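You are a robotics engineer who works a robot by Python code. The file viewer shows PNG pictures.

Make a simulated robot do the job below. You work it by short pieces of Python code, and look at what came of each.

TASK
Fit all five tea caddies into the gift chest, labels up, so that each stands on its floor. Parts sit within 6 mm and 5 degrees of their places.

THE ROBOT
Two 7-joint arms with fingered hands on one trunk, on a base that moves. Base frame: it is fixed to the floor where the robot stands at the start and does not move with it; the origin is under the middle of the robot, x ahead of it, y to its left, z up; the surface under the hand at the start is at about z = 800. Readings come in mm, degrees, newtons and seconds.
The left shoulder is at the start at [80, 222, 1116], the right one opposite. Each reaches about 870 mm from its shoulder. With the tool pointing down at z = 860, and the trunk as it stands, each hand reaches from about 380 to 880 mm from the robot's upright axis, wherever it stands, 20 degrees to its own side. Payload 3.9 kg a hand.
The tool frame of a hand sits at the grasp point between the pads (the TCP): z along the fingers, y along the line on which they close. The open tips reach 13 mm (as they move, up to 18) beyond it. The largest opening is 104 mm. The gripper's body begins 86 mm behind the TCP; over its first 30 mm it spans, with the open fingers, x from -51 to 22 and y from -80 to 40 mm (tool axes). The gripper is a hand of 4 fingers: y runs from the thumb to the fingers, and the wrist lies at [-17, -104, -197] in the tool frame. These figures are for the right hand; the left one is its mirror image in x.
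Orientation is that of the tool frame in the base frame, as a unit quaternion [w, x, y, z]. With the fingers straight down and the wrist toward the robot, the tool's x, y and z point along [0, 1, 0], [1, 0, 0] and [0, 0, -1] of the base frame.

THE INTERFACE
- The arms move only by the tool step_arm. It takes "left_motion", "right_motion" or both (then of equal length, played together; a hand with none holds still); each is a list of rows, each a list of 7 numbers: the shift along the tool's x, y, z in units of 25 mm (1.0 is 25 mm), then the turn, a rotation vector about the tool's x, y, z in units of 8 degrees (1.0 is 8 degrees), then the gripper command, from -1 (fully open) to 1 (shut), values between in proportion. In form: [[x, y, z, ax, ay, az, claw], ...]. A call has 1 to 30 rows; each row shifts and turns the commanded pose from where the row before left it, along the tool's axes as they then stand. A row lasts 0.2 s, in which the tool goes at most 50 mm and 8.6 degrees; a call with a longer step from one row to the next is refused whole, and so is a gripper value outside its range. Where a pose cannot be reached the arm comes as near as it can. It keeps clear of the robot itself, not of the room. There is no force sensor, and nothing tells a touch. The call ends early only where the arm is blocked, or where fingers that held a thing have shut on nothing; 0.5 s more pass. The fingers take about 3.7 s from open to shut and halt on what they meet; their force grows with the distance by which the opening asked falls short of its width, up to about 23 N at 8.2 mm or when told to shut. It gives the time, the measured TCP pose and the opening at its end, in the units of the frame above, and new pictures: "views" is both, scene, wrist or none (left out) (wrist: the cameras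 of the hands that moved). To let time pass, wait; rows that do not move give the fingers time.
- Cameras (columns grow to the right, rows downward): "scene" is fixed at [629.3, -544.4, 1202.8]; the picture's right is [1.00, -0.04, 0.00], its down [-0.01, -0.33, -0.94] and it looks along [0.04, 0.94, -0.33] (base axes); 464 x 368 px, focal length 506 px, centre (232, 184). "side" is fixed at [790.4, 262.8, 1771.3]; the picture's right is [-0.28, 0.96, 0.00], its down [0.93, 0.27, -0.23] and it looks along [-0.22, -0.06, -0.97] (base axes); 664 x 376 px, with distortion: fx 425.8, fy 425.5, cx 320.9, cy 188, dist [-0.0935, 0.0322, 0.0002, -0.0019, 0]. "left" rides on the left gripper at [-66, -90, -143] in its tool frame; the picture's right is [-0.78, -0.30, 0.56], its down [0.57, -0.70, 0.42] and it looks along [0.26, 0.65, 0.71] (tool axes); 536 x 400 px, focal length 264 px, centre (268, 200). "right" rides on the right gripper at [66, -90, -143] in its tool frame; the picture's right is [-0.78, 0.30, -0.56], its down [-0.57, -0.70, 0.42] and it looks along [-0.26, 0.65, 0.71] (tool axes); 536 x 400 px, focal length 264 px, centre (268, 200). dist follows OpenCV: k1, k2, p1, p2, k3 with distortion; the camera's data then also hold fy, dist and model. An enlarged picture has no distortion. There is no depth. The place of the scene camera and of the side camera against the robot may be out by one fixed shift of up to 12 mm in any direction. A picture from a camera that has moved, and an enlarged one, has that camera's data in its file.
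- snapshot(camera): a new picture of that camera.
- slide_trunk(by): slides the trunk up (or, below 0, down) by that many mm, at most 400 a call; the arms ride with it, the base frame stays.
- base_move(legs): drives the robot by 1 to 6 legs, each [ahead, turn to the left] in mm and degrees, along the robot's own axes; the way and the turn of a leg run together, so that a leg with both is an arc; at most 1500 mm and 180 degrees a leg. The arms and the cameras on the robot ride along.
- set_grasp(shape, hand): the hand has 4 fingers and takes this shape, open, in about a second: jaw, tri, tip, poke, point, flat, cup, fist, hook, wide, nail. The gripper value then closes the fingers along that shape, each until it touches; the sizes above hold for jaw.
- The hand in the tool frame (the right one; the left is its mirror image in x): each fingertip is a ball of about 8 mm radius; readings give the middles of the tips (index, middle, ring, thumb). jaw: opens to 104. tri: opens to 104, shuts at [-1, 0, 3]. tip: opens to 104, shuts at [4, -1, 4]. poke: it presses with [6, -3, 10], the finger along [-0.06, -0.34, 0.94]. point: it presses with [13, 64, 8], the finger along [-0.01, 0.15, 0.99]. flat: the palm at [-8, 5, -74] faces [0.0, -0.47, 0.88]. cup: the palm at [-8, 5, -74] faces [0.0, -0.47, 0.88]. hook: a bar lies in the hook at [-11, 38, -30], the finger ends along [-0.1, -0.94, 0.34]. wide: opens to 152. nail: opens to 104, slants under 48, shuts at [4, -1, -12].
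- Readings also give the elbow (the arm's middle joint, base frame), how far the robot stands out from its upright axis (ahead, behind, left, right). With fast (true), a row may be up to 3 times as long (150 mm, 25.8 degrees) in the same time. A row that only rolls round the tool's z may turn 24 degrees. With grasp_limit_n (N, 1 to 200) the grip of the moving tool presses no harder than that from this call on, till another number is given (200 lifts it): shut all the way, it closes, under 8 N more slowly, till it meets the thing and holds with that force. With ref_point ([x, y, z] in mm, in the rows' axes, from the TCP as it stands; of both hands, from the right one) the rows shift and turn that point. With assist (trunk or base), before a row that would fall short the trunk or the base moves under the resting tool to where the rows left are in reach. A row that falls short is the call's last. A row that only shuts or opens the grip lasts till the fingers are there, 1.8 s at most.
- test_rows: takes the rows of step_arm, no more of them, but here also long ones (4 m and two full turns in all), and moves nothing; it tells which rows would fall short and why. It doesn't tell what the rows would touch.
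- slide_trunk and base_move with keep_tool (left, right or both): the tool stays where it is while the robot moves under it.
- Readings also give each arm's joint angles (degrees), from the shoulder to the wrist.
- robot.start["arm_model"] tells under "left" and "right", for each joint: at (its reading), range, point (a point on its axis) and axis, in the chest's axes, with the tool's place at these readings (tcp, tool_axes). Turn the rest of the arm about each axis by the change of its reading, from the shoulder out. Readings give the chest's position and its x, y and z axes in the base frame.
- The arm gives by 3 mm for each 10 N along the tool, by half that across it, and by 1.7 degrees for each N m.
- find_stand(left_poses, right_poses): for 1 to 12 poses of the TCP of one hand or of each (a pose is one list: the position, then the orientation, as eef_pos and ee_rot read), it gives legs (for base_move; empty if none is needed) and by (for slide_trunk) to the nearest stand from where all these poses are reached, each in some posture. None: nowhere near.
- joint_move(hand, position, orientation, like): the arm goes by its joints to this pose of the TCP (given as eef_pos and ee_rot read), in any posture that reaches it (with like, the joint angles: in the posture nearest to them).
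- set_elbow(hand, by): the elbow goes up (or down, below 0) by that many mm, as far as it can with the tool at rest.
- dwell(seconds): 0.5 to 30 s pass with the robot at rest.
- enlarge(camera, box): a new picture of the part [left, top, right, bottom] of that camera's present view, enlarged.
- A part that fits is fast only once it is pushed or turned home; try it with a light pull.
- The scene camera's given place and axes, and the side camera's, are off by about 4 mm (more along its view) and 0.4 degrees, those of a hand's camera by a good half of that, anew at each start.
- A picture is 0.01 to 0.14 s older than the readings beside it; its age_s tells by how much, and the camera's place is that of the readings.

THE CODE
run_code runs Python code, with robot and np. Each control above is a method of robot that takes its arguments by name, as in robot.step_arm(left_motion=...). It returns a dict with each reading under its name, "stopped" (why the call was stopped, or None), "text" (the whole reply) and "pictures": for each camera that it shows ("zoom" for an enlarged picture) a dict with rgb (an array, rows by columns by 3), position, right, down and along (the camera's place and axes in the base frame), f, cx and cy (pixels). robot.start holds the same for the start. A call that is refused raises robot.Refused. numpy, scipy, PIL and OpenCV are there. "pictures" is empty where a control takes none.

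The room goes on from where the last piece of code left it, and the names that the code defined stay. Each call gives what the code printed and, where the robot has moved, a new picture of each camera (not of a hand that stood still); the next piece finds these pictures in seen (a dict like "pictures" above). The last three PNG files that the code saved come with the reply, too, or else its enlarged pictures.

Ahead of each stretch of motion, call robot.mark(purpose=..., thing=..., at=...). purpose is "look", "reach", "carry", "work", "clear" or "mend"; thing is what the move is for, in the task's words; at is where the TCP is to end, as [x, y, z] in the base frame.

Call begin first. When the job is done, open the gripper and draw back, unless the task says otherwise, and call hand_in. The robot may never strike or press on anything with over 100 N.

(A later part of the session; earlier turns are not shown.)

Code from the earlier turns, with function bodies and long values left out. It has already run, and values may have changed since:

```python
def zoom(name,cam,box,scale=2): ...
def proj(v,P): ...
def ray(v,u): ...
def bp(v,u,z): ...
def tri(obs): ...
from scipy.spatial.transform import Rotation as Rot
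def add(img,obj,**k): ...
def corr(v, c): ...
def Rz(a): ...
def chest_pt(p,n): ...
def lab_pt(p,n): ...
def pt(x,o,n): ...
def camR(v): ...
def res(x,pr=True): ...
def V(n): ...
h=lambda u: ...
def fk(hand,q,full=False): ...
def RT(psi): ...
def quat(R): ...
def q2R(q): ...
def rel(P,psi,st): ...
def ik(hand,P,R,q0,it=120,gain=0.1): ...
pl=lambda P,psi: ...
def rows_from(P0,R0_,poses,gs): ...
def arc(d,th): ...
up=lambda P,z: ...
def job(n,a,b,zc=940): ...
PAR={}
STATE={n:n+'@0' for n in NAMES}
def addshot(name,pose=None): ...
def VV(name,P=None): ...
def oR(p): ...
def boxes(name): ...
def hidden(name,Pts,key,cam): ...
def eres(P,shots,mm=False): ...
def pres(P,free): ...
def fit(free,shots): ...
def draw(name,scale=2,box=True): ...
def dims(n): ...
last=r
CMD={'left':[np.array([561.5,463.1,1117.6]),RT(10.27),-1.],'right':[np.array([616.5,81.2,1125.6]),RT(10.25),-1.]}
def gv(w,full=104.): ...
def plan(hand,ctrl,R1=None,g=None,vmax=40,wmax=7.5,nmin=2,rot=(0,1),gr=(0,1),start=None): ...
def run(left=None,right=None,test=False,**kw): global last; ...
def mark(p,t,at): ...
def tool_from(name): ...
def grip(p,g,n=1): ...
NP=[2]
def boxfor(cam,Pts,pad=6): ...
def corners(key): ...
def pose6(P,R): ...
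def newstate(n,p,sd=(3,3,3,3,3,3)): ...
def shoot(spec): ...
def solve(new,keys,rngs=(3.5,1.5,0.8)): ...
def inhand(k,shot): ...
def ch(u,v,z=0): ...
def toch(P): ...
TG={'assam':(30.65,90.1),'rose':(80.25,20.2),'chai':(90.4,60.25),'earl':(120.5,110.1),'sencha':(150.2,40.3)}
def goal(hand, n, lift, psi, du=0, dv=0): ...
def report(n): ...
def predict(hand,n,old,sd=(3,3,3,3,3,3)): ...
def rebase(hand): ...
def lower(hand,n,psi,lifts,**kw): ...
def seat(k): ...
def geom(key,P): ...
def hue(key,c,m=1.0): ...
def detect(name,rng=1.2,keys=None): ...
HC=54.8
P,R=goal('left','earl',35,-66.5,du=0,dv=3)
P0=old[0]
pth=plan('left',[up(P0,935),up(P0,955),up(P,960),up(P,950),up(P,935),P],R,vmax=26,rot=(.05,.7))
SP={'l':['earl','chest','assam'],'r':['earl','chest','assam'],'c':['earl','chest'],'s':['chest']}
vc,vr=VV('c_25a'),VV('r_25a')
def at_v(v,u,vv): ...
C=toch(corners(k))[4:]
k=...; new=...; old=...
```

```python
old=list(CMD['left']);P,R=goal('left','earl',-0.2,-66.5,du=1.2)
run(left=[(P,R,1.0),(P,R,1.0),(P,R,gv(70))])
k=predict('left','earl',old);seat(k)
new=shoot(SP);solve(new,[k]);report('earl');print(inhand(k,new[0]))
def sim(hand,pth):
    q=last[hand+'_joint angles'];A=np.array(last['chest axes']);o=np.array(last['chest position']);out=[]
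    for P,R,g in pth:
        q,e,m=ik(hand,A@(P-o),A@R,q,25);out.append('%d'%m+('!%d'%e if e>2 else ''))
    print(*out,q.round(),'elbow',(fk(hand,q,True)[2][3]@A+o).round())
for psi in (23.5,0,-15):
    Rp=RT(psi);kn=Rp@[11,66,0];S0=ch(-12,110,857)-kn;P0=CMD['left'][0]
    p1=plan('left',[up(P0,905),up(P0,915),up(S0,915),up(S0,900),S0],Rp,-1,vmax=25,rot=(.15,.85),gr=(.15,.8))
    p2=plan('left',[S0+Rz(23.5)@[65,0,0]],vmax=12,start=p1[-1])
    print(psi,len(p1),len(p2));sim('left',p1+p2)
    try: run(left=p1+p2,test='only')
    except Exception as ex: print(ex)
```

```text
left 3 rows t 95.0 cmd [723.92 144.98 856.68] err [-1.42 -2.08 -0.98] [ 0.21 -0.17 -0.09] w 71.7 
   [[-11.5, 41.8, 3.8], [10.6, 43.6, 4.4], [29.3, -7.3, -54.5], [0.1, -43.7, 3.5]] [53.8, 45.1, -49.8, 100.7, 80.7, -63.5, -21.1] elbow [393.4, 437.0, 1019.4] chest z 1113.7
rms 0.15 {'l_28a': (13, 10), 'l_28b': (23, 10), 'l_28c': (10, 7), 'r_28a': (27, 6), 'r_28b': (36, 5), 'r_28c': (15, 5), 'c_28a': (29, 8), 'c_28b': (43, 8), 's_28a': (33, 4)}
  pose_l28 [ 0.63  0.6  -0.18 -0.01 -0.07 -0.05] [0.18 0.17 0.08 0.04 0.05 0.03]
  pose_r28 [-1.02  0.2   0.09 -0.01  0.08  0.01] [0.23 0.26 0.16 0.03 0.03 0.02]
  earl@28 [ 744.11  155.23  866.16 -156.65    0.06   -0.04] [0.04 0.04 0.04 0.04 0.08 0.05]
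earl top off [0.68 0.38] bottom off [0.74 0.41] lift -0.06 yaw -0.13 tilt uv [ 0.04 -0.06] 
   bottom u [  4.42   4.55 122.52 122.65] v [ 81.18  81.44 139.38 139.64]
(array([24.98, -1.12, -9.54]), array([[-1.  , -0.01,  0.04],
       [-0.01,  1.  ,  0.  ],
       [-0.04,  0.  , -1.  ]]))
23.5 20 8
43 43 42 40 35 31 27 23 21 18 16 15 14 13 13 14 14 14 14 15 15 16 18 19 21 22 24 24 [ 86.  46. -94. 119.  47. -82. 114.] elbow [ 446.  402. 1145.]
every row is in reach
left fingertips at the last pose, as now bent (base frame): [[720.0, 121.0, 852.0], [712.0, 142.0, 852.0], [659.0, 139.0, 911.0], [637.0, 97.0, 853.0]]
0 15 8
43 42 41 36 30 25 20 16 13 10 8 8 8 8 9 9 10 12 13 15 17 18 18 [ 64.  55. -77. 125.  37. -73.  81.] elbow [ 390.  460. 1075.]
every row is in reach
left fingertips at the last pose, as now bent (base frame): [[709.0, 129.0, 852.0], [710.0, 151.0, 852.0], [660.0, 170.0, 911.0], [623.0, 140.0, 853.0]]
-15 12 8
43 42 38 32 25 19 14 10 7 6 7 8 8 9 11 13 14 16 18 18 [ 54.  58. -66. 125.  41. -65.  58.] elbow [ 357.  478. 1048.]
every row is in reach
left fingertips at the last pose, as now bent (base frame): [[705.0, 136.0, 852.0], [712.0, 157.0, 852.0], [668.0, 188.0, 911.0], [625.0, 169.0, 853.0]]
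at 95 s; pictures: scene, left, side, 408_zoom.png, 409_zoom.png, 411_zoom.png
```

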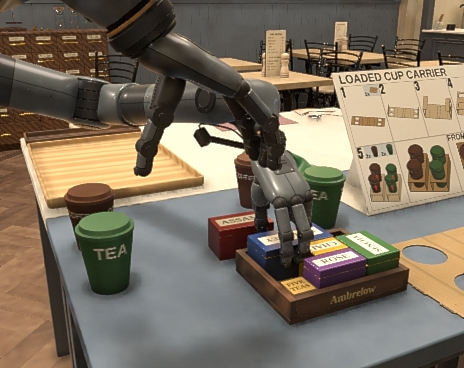

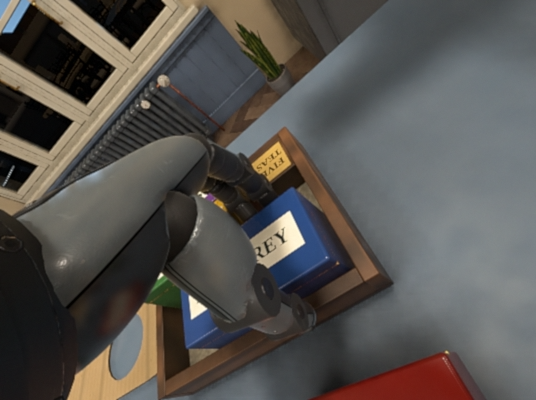

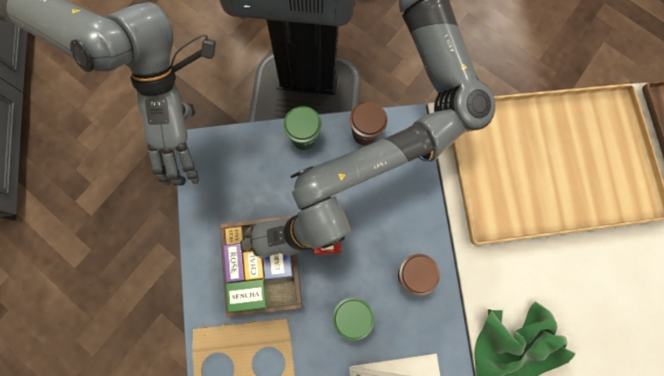

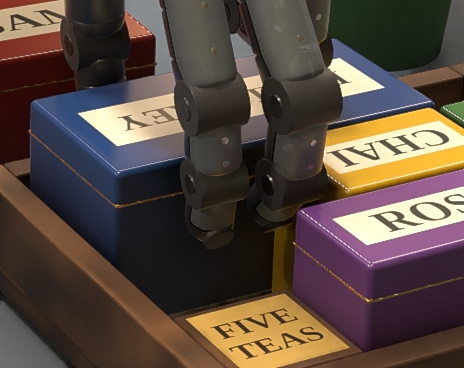

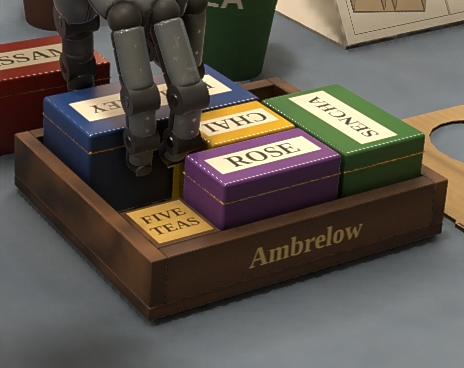

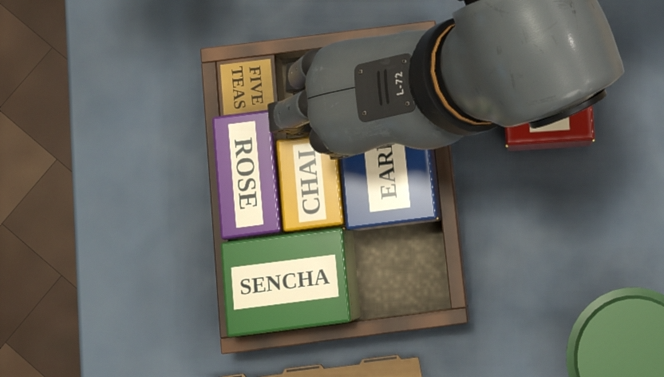

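```python
TG['earl']=(121.2,110.0)
Rp=RT(23.5);S0=ch(-14,110,856.5)-Rp@[11.5,66,0];P0=CMD['left'][0]
p1=plan('left',[up(P0,905),up(P0,915),up(S0,915),up(S0,905),up(S0,895),S0],Rp,-1,vmax=25,wmax=8.3,rot=(.15,.85),gr=(.15,.8))
p2=plan('left',[S0+Rz(23.5)@[58,0,0]],vmax=12,start=p1[-1])
pR=plan('right',[[640,-140,1120]],RT(25),vmax=30)
print(np.array([toch(x[0]+x[1]@[11,70,12]) for x in p1]))
mark('work','Earl Grey tea caddy',p2[-1][0]+Rz(23.5)@[9,0,0])
run(left=p1+p2,right=pR,test=True)
NP[0]+=1;p=PAR[STATE['earl']].copy();p[:3]+=Rz(23.5)@[48,0,0];k=newstate('earl',p,(6,6,1,2,1,1))
new=shoot(SP);solve(new,[k],(6,3,1.5,0.8));report('earl');print(inhand(k,new[0]))
for n in new:
    if n in ('c_29b','s_29a','l_29b'): draw(n)
```

```text
[[ 52.77  39.07 849.22]
 [ 52.57  39.06 857.21]
 [ 50.84  38.9  869.05]
 [ 51.24  39.66 879.73]
 [ 51.39  41.96 887.35]
 [ 49.24  45.38 892.06]
 [ 45.78  49.93 894.91]
 [ 41.24  55.54 896.52]
 [ 35.61  62.1  897.18]
 [ 28.84  69.46 896.98]
 [ 20.9   77.46 895.86]
 [ 11.83  85.93 893.48]
 [  2.08  94.74 888.91]
 [ -6.13 103.9  880.2 ]
 [ -9.58 109.54 868.48]
 [ -9.98 109.5  856.49]
 [-10.   109.5  848.5 ]
 [-10.   109.5  844.5 ]]
left 25 rows t 100.3 cmd [670.44 110.28 856.5 ] err [-0.24 -0.08 -0.4 ] [-0.06 -0.1  -0.09] w 97.7 
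   [[-11.9, 59.2, 3.4], [10.5, 59.4, 3.8], [29.7, -7.5, -53.9], [0.2, -60.2, 1.3]] [51.7, 33.1, -63.9, 116.4, 24.0, -102.1, 91.2] elbow [409.0, 387.3, 979.9] chest z 1113.2
right 25 rows t 100.3 cmd [ 640. -140. 1120.] err [-1.1 -2.1 -0.1] [ 0.06  0.1  -0.09] w 112.0 
   [[13.0, 62.8, 1.1], [-10.8, 63.6, 2.1], [-34.6, 63.8, -2.1], [-0.7, -64.3, -0.8]] [64.0, 111.2, -37.0, 117.9, -70.7, 68.9, -161.1] elbow [333.1, -449.8, 1230.0] chest z 1113.2
rms 0.18 {'l_29a': (24, 6), 'l_29b': (37, 6), 'l_29c': (8, 0), 'r_29a': (19, 5), 'r_29b': (33, 4), 'r_29c': (5, 0), 'c_29a': (27, 6), 'c_29b': (40, 7), 's_29a': (35, 6)}
  pose_l29 [ 0.63  0.02  0.43 -0.04 -0.07  0.02] [0.17 0.11 0.07 0.02 0.04 0.01]
  pose_r29 [-1.6   0.4   0.23  0.05 -0.01 -0.  ] [0.29 0.37 0.3  0.04 0.03 0.02]
  earl@29 [ 788.62  173.48  866.01 -156.11    0.17    0.01] [0.05 0.05 0.05 0.06 0.1  0.06]
earl top off [-9.63 -0.62] bottom off [-9.57 -0.46] lift -0.20 yaw 0.42 tilt uv [ 0.16 -0.06] 
   bottom u [ 52.37  52.79 170.47 170.89] v [ 80.01  80.87 138.21 139.07]
(array([ 12.03, 133.65, -10.29]), array([[-0.01, -1.  , -0.  ],
       [-1.  ,  0.01,  0.  ],
       [-0.  ,  0.  , -1.  ]]))
at 106 s; pictures: scene, right, left, side, l_29b.png, c_29b.png, s_29a.png
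```

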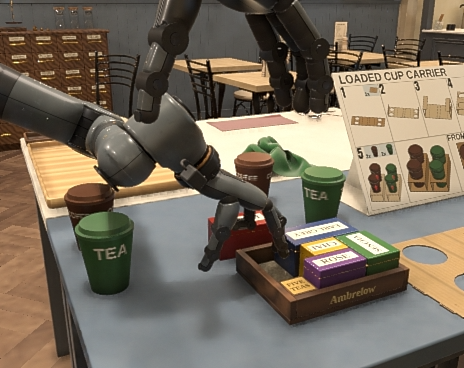

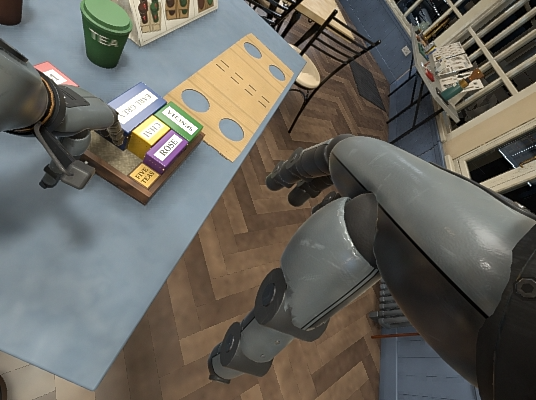

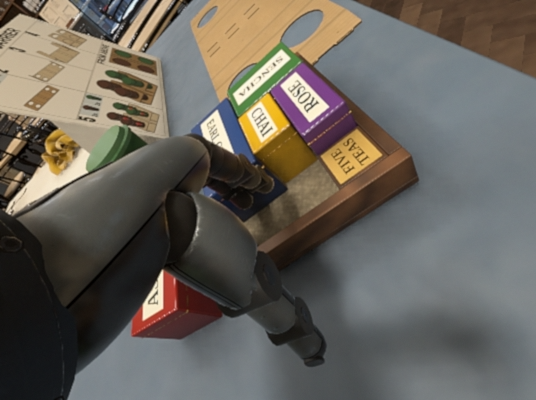

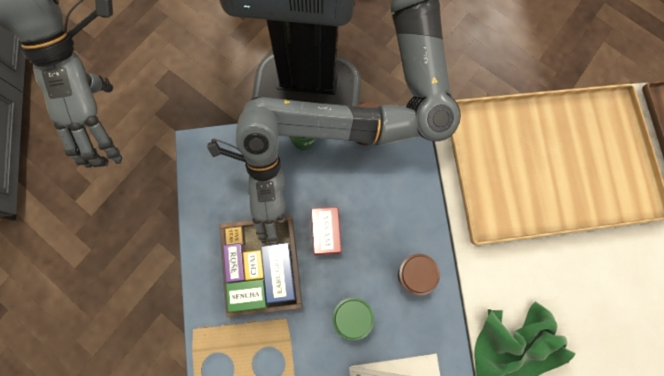

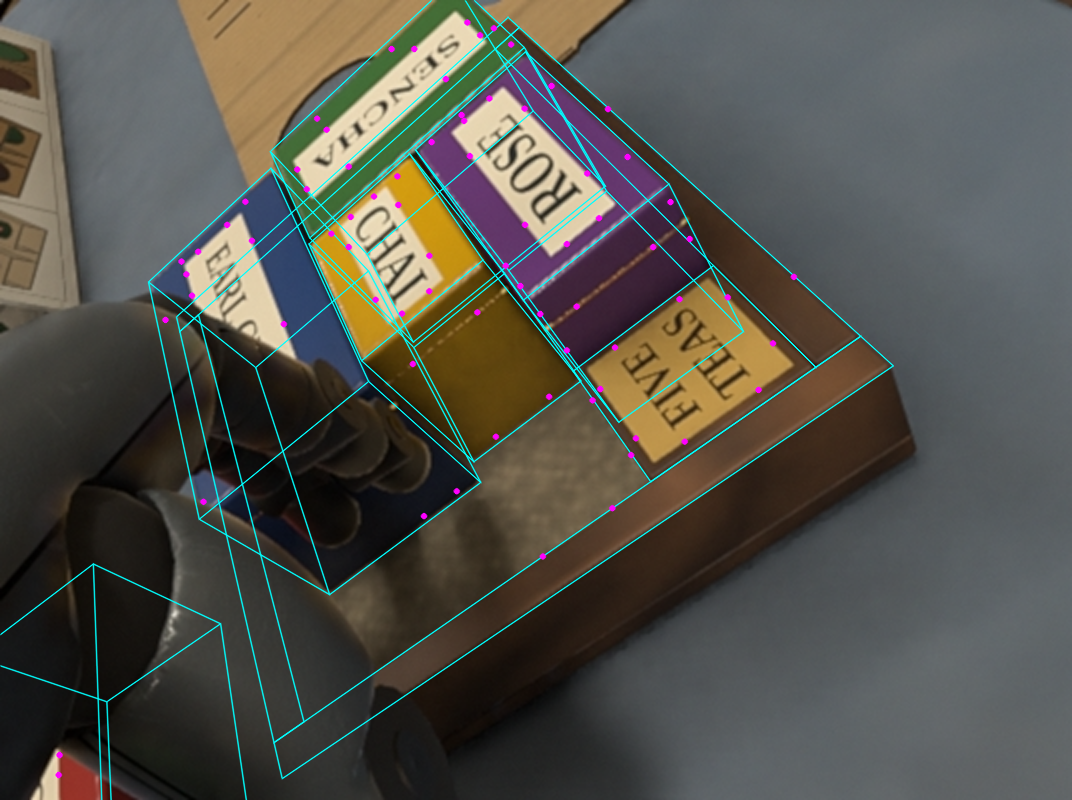

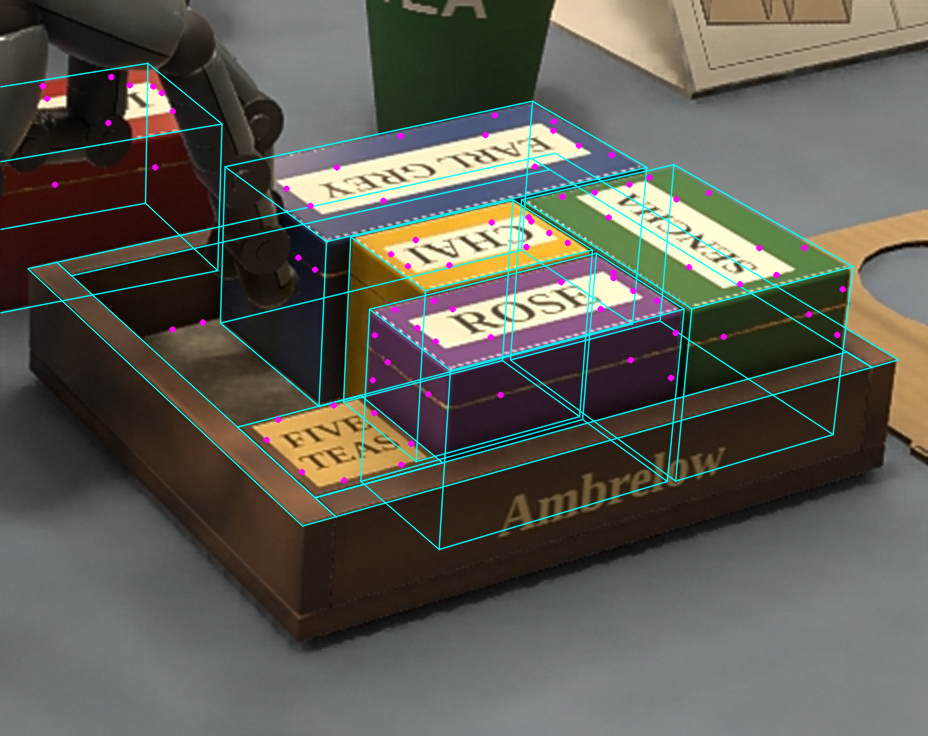

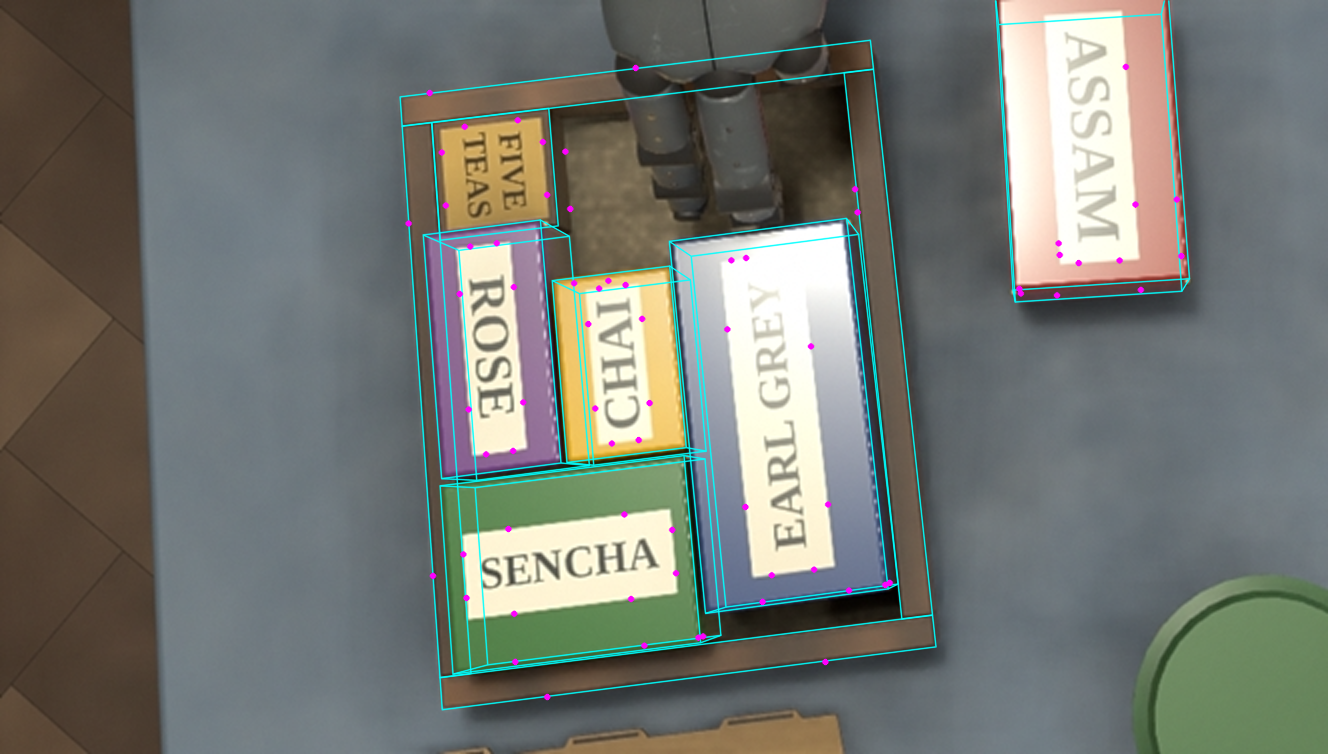

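```python
P0,Rp,_=CMD['left'];U_=Rz(23.5)@[1,0,0]
p1=[(P0+U_*d,Rp,-1) for d in (3,7,9.2,9.2)]+[(P0+U_*5+[0,0,3],Rp,-1)]
a=PAR['assam@0'];Ra=RT(a[3]);T=up(a[:3]+Ra@[-10.6,0,0],874);b=p1[-1][0]
p2=plan('left',[up(b,905),up(b,915),up(T,915),up(T,905),T],Ra,-1,vmax=28,start=p1[-1])
print(np.array([toch(x[0]+x[1]@[11,70,12]) for x in p2]))
run(left=p1+p2,test='only')
run(left=p1[:3])
mark('reach','Assam tea caddy',up(T,845))
run(left=p1[4:]+p2)
NP[0]+=1;p=PAR[STATE['earl']].copy();p[:3]+=U_*9.2;k=newstate('earl',p);seat(k)
ks=[k]
for n in ('chai','rose','sencha'): ks.append(newstate(n,PAR[STATE[n]]));seat(ks[-1])
new=shoot({'l':['assam','chest'],'r':['chest'],'c':['chest','assam'],'s':['chest']});solve(new,ks)
for n in ('earl','chai','rose','sencha'): report(n)
print(tool_from(new[0])[0],inhand('assam@0',new[0]))
draw('s_30a',box=False);zoom('c_30x','scene',[180,165,300,265]);addshot('c_30x');draw('c_30x',3)
Pt,Rt=tool_from(new[0]);print(proj(VV('c_30x'),np.array(last['left_fingertips'])@Rt.T+Pt)*3)
```

```text
[[ 53.06 109.4  855.81]
 [ 54.07 111.14 872.21]
 [ 61.12 126.07 889.41]
 [ 71.05 147.46 895.57]
 [ 81.31 169.58 896.86]
 [ 91.53 191.63 894.48]
 [100.93 211.85 885.11]
 [103.67 217.46 870.31]
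 [103.78 217.46 862.  ]]
every row is in reach
left fingertips at the last pose, as now bent (base frame): [[735.0, 244.0, 870.0], [728.0, 266.0, 869.0], [659.0, 261.0, 927.0], [620.0, 214.0, 872.0]]
left 3 rows t 109.9 cmd [678.88 113.95 856.5 ] err [-0.18 -1.25 -1.6 ] [-0.03 -0.25 -0.09] w 97.2 
   [[-11.9, 59.2, 3.4], [11.5, 59.7, 3.6], [29.7, -7.5, -53.9], [0.2, -60.2, 1.3]] [51.8, 33.2, -63.6, 115.0, 24.1, -100.9, 90.5] elbow [409.0, 386.3, 977.2] chest z 1113.2
left 10 rows t 112.6 cmd [676.5  235.04 874.  ] err [-2.   -0.84 -1.8 ] [-0.19  0.13  0.03] w 97.2 
   [[-11.9, 59.2, 3.4], [11.5, 59.7, 3.6], [29.7, -7.5, -53.9], [0.2, -60.2, 1.3]] [42.2, 52.5, -51.4, 124.2, 30.1, -91.0, 78.0] elbow [341.4, 465.8, 996.6] chest z 1114.8
rms 0.16 {'l_30a': (9, 0), 'l_30b': (36, 26), 'r_30a': (42, 29), 'c_30a': (47, 32), 'c_30b': (13, 0), 's_30a': (32, 20)}
  pose_l30 [-1.25 -0.22  0.01 -0.03 -0.05 -0.09] [0.17 0.17 0.1  0.04 0.05 0.02]
  pose_r30 [-1.47  0.05 -0.01  0.03  0.01 -0.07] [0.35 0.43 0.36 0.05 0.04 0.03]
  earl@30 [ 797.19  177.31  866.08 -156.2     0.16   -0.02] [0.05 0.05 0.06 0.07 0.13 0.08]
  chai@30 [ 788.33  119.69  866.09 -156.39    0.01   -0.06] [0.06 0.05 0.06 0.16 0.17 0.12]
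  rose@30 [795.33  78.58 866.01  23.79   0.08  -0.21] [0.05 0.05 0.05 0.09 0.15 0.09]
  sencha@30 [852.25 124.78 866.   113.59   0.15   0.02] [0.06 0.06 0.06 0.15 0.11 0.14]
earl top off [-0.24 -0.52] bottom off [-0.16 -0.39] lift -0.14 yaw 0.33 tilt uv [ 0.14 -0.08] 
   bottom u [ 61.82  62.16 179.92 180.25] v [ 80.18  80.85 138.38 139.05]
chai top off [-0.52 -0.09] bottom off [-0.46 -0.11] lift -0.12 yaw 0.14 tilt uv [-0.02 -0.06] 
   bottom u [ 60.79  60.89 118.99 119.09] v [40.92 41.06 79.22 79.36]
rose top off [-0.38 -0.68] bottom off [-0.17 -0.69] lift -0.21 yaw 0.31 tilt uv [-0.01 -0.22] 
   bottom u [ 40.93  41.14 119.13 119.34] v [ 0.3   0.73 38.6  39.02]
sencha top off [ 0.34 -0.93] bottom off [ 0.37 -0.8 ] lift -0.22 yaw 0.11 tilt uv [ 0.14 -0.04] 
   bottom u [121.4  121.55 179.6  179.75] v [ 0.35  0.46 78.55 78.66]
[674.79 234.02 871.94] (array([10.98,  2.  , 16.88]), array([[-0.,  1., -0.],
       [ 1.,  0., -0.],
       [-0., -0., -1.]]))
[[1108.66  520.47]
 [1042.79  468.37]
 [ 600.6   136.72]
 [ 344.32  595.91]]
at 119 s; pictures: scene, left, side, s_30a.png, c_30x.png
```

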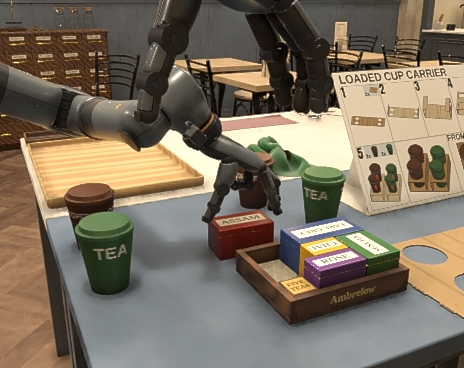

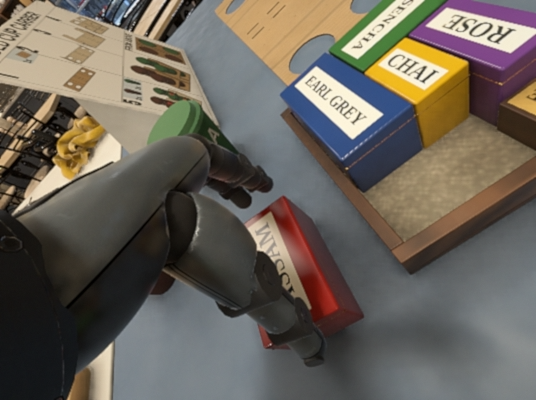

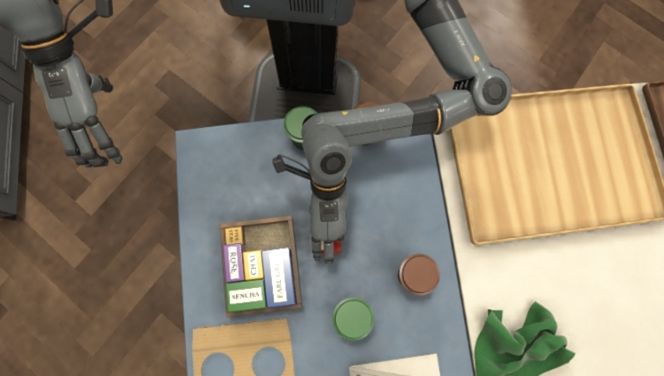

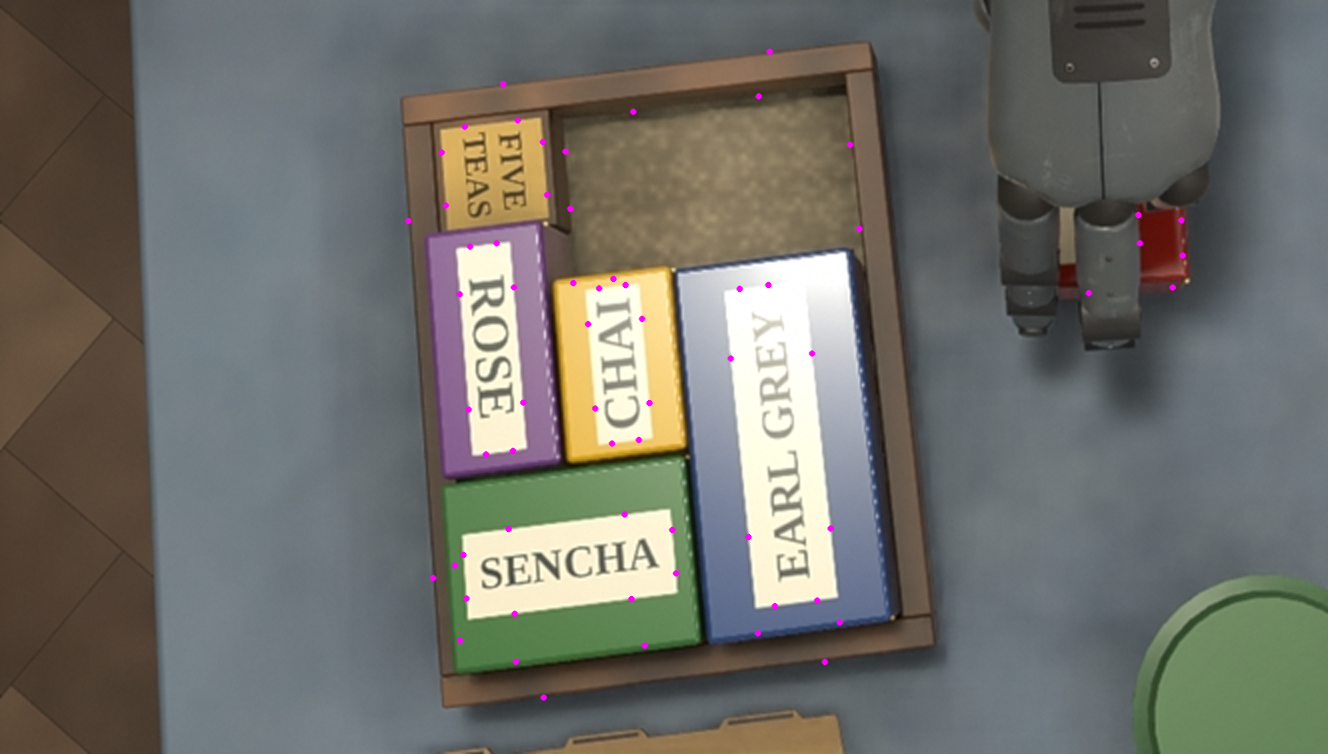

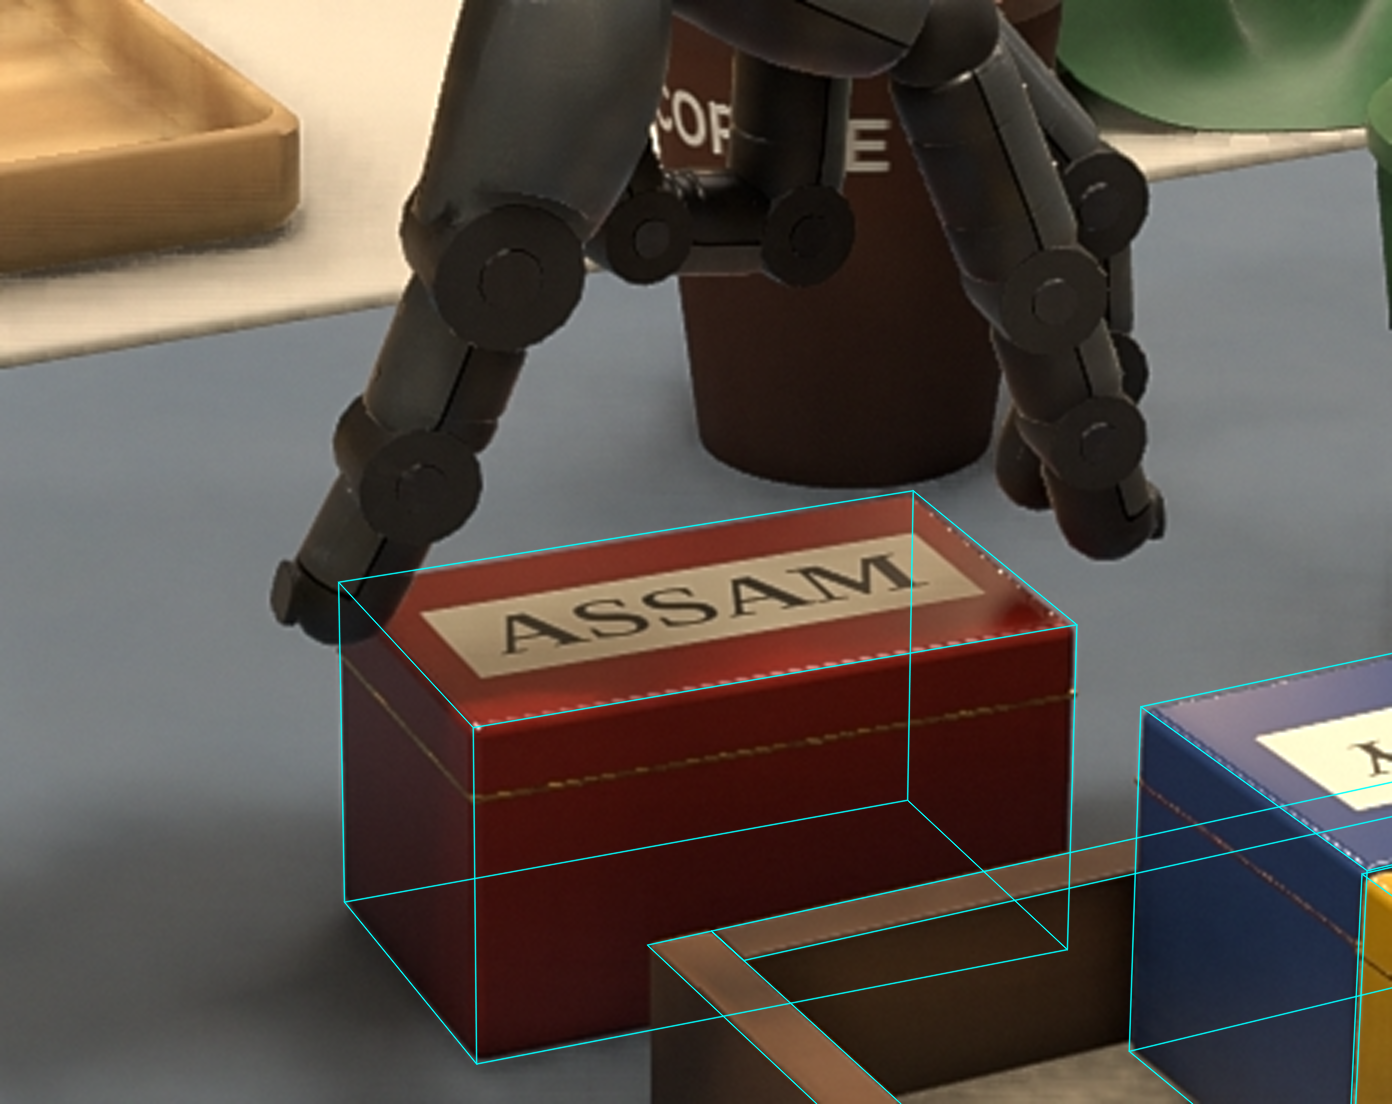

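```python
P0,R0_,_=CMD['left'];Rg=R0_@Rot.from_euler('x',-1,degrees=True).as_matrix();print(Rg@[0,-60,0])
P1=P0+R0_@[0.2,3.0,0]
run(left=[(P1-[0,0,d],Rg,-1) for d in (1,4,10,16,19.5,20.6)]+[(P1-[0,0,20.6],Rg,1.0)],grasp_limit_n=15)
NP[0]+=1;k=newstate('assam',PAR['assam@0'])
new=shoot({'l':['assam','chest'],'c':['assam']});zoom('c_31x','scene',[190,180,290,265],3);solve(new,[k]);print(tool_from(new[0])[0],inhand(k,new[0]))
draw('l_31a')
```

```text
[-56.31 -20.69  -1.05]
left 7 rows t 123.6 cmd [679.25 236.26 853.4 ] err [-1.45 -0.46  0.  ] [0.02 0.26 0.19] w 88.3 
   [[-12.1, 51.7, 2.5], [10.8, 53.2, 4.3], [30.1, -7.2, -59.2], [0.9, -58.5, 2.5]] [40.7, 51.9, -53.4, 122.6, 26.4, -88.4, 78.5] elbow [334.2, 466.0, 990.9] chest z 1114.8
rms 0.09 {'l_31a': (9, 8), 'l_31b': (30, 4), 'c_31a': (13, 12)}
  pose_l31 [-0.7  -1.    0.76  0.09 -0.02  0.  ] [0.18 0.14 0.1  0.04 0.05 0.02]
  assam@31 [672.41 244.93 855.18  19.79   0.01  -0.09] [0.05 0.11 0.06 0.08 0.11 0.07]
[678.53 235.02 852.16] (array([11.42, -2.24, -3.05]), array([[-0.01,  1.  ,  0.  ],
       [ 1.  ,  0.01,  0.01],
       [ 0.01,  0.  , -1.  ]]))
at 124 s; pictures: scene, left, side, c_31x.png, l_31a.png
```

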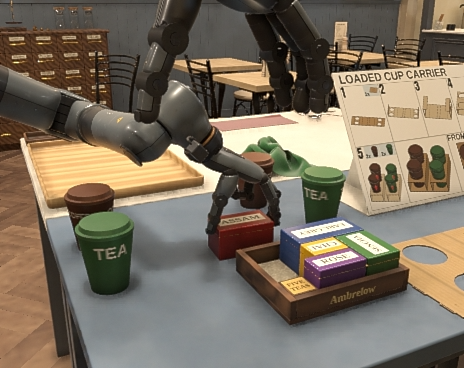

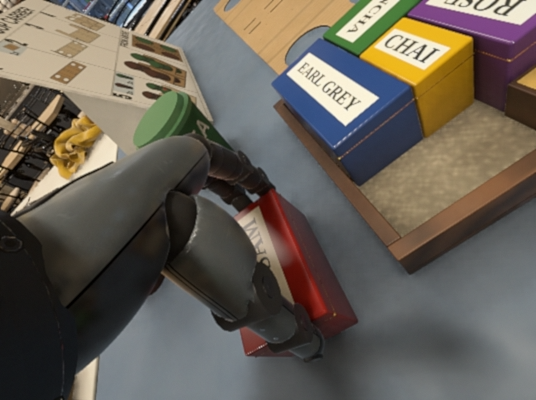

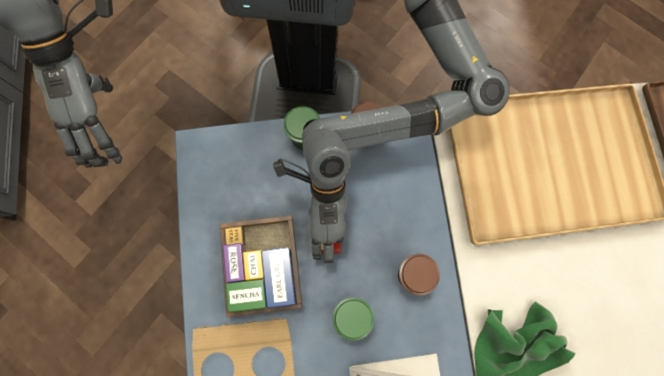

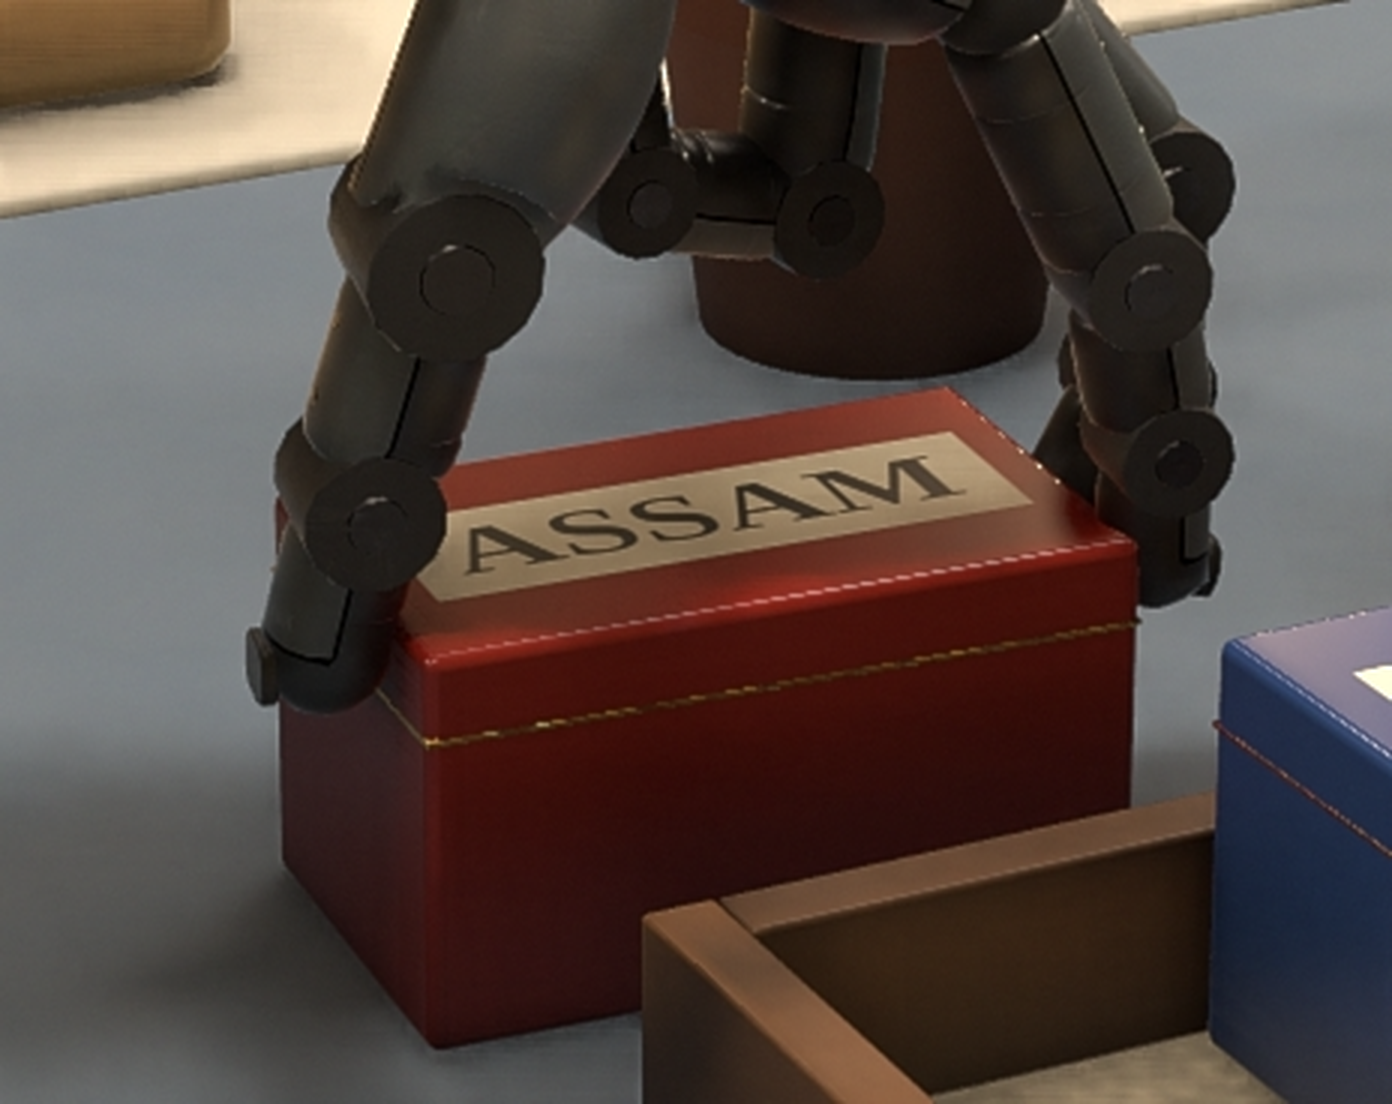

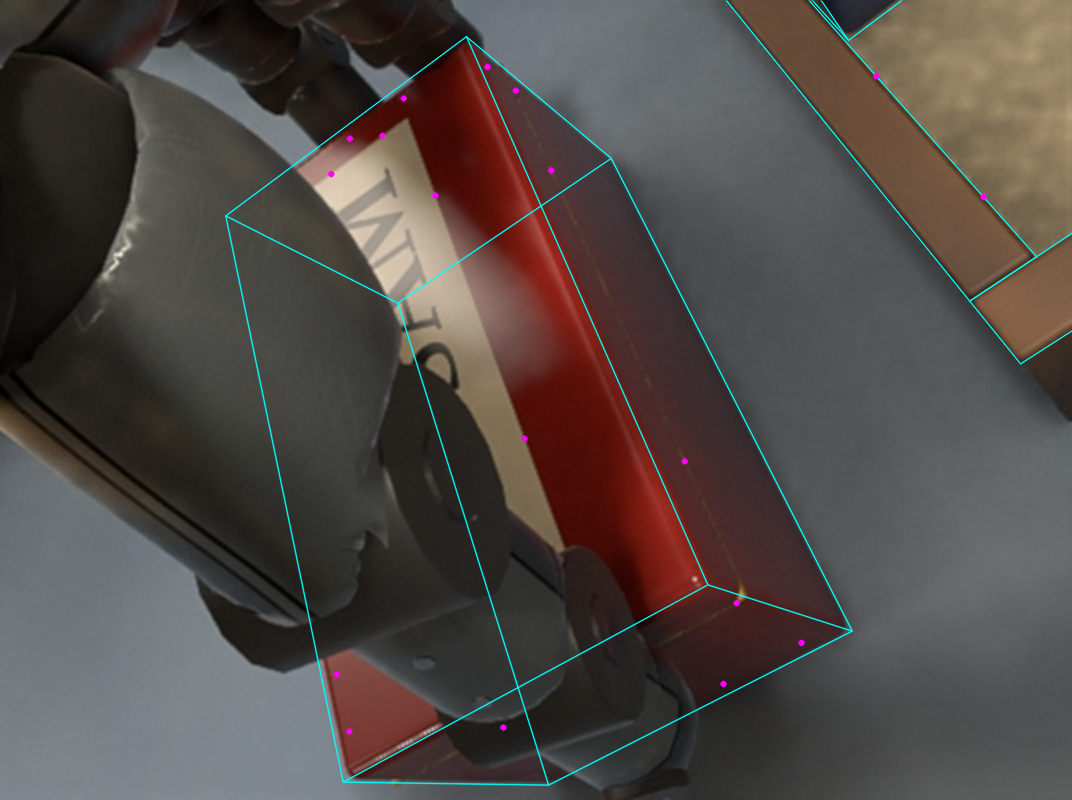

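```python
TG['assam']=(30.4,90.2)
old=list(CMD['left']);mark('carry','Assam tea caddy',goal('left','assam',0,-66.5)[0])
run(left=[(old[0]+[0,0,d],old[1],1.0) for d in (2,5,8)])
k=predict('left','assam',old)
new=shoot({'l':['assam','chest'],'c':['assam']});solve(new,[k]);print(inhand(k,new[0]));print(corners(k)[4:,2])
draw('c_32a')
```

```text
left 3 rows t 124.7 cmd [679.25 236.26 861.4 ] err [ 0.85 -0.26  6.  ] [-0.24 -0.11  0.18] w 86.9 
   [[-11.2, 44.9, 3.6], [11.3, 46.8, 4.0], [29.8, -5.0, -64.3], [0.3, -47.3, 5.1]] [41.7, 52.0, -52.1, 123.0, 27.9, -89.4, 77.9] elbow [341.3, 465.0, 996.0] chest z 1114.1
rms 0.12 {'l_32a': (9, 8), 'l_32b': (33, 4), 'c_32a': (11, 10)}
  pose_l32 [ 0.27  0.1   0.55 -0.03 -0.1   0.02] [0.19 0.16 0.11 0.04 0.05 0.02]
  assam@32 [666.56 243.36 861.96  19.76   3.17  -8.78] [0.06 0.11 0.07 0.09 0.1  0.09]
(array([12.06, -9.94,  4.63]), array([[-0.01,  1.  , -0.  ],
       [ 0.99,  0.01, -0.14],
       [-0.14, -0.  , -0.99]]))
[799.92 815.84 815.85 799.93]
at 125 s; pictures: scene, left, side, c_32a.png
```

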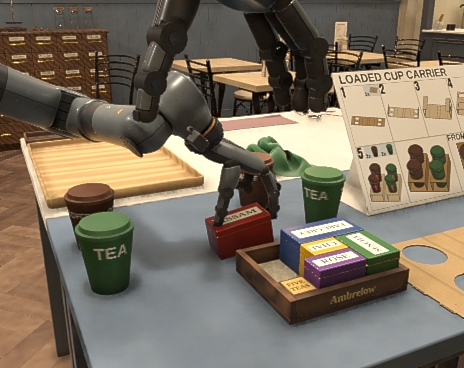

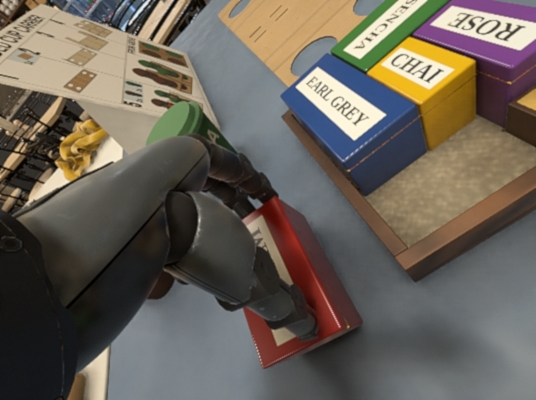

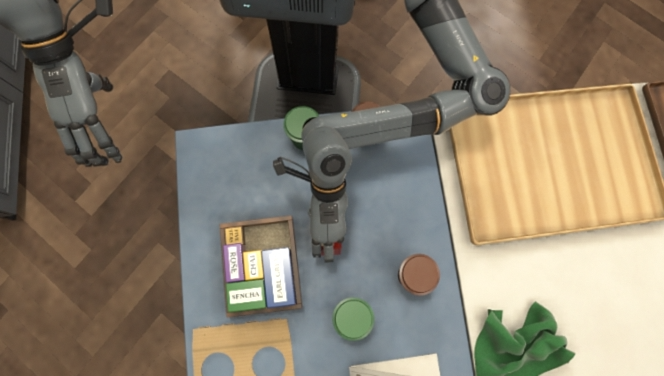

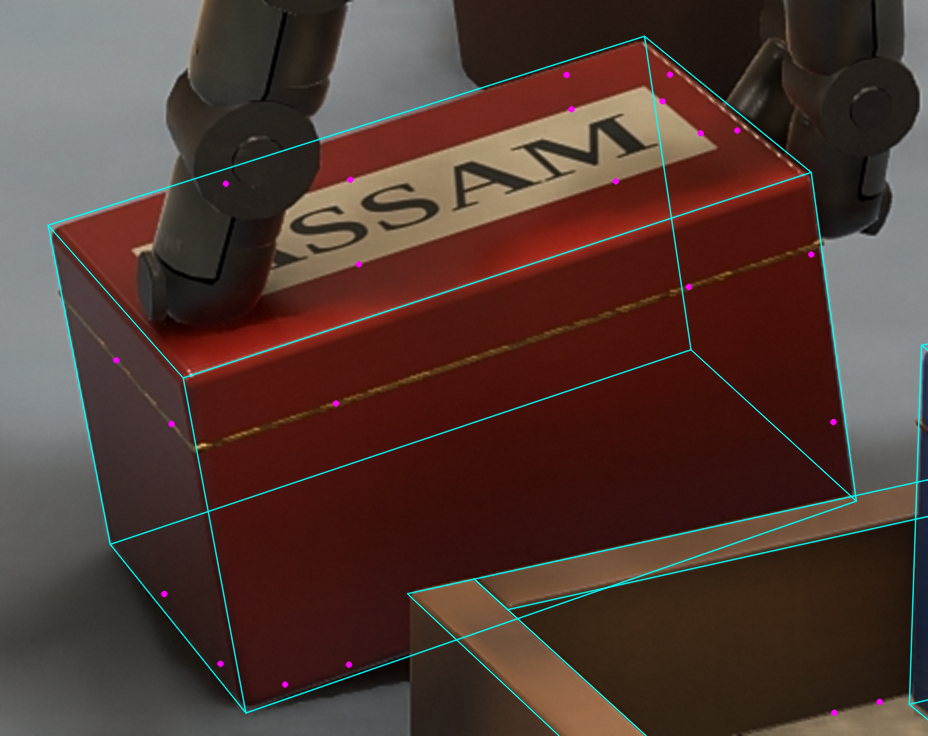

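```python
old=list(CMD['left']);C=corners(k)[4:];piv=C[C[:,2]<805].mean(0);axs=Rz(19.8)@[0,1,0];pth=[]
for a,dz in ((2,0.5),(5,1.5),(8,2.5),(9.5,3.5)):
    D=Rot.from_rotvec(axs*np.radians(a)).as_matrix();pth.append((piv+D@(old[0]-piv)+[0,0,dz],D@old[1],1.0))
mark('mend','Assam tea caddy',pth[-1][0])
pth.append((pth[-1][0]+[0,0,4],pth[-1][1],gv(86)))
try: run(left=grip(pth,gv(88)))
except RuntimeError as ex: print(ex)
NP[0]+=1;c=piv+Rz(19.8)@[49,0,0];k=newstate('assam',[c[0],c[1],855,19.8,0,0],(8,8,1,4,1,1))
new=shoot({'l':['assam','chest'],'c':['assam']});solve(new,[k],(6,3,1.5,0.8));print(inhand(k,new[0]))
draw('c_33a')
```

```text
left 6 rows t 126.5 cmd [688.16 239.47 859.96] err [-0.76  0.03 -1.46] [ 0.05 -0.02 -0.01] w 90.3 
   [[-11.5, 51.9, 3.5], [11.2, 52.4, 4.0], [30.4, -6.8, -53.8], [0.2, -54.5, 2.5]] [45.1, 50.3, -50.0, 116.8, 40.0, -90.9, 73.6] elbow [354.9, 460.4, 1001.0] chest z 1113.3
rms 0.21 {'l_33a': (6, 4), 'l_33b': (26, 2), 'c_33a': (9, 6)}
  pose_l33 [ 0.01 -0.02 -0.49  0.09  0.03  0.04] [0.19 0.2  0.17 0.05 0.06 0.04]
  assam@33 [674.66 247.63 854.49  22.61  -0.19   1.93] [0.14 0.18 0.09 0.14 0.11 0.12]
(array([12.38, -7.96,  4.72]), array([[ 0.04,  1.  , -0.01],
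       [ 0.99, -0.04, -0.11],
       [-0.11, -0.  , -0.99]]))
at 127 s; pictures: scene, left, side, c_33a.png
```

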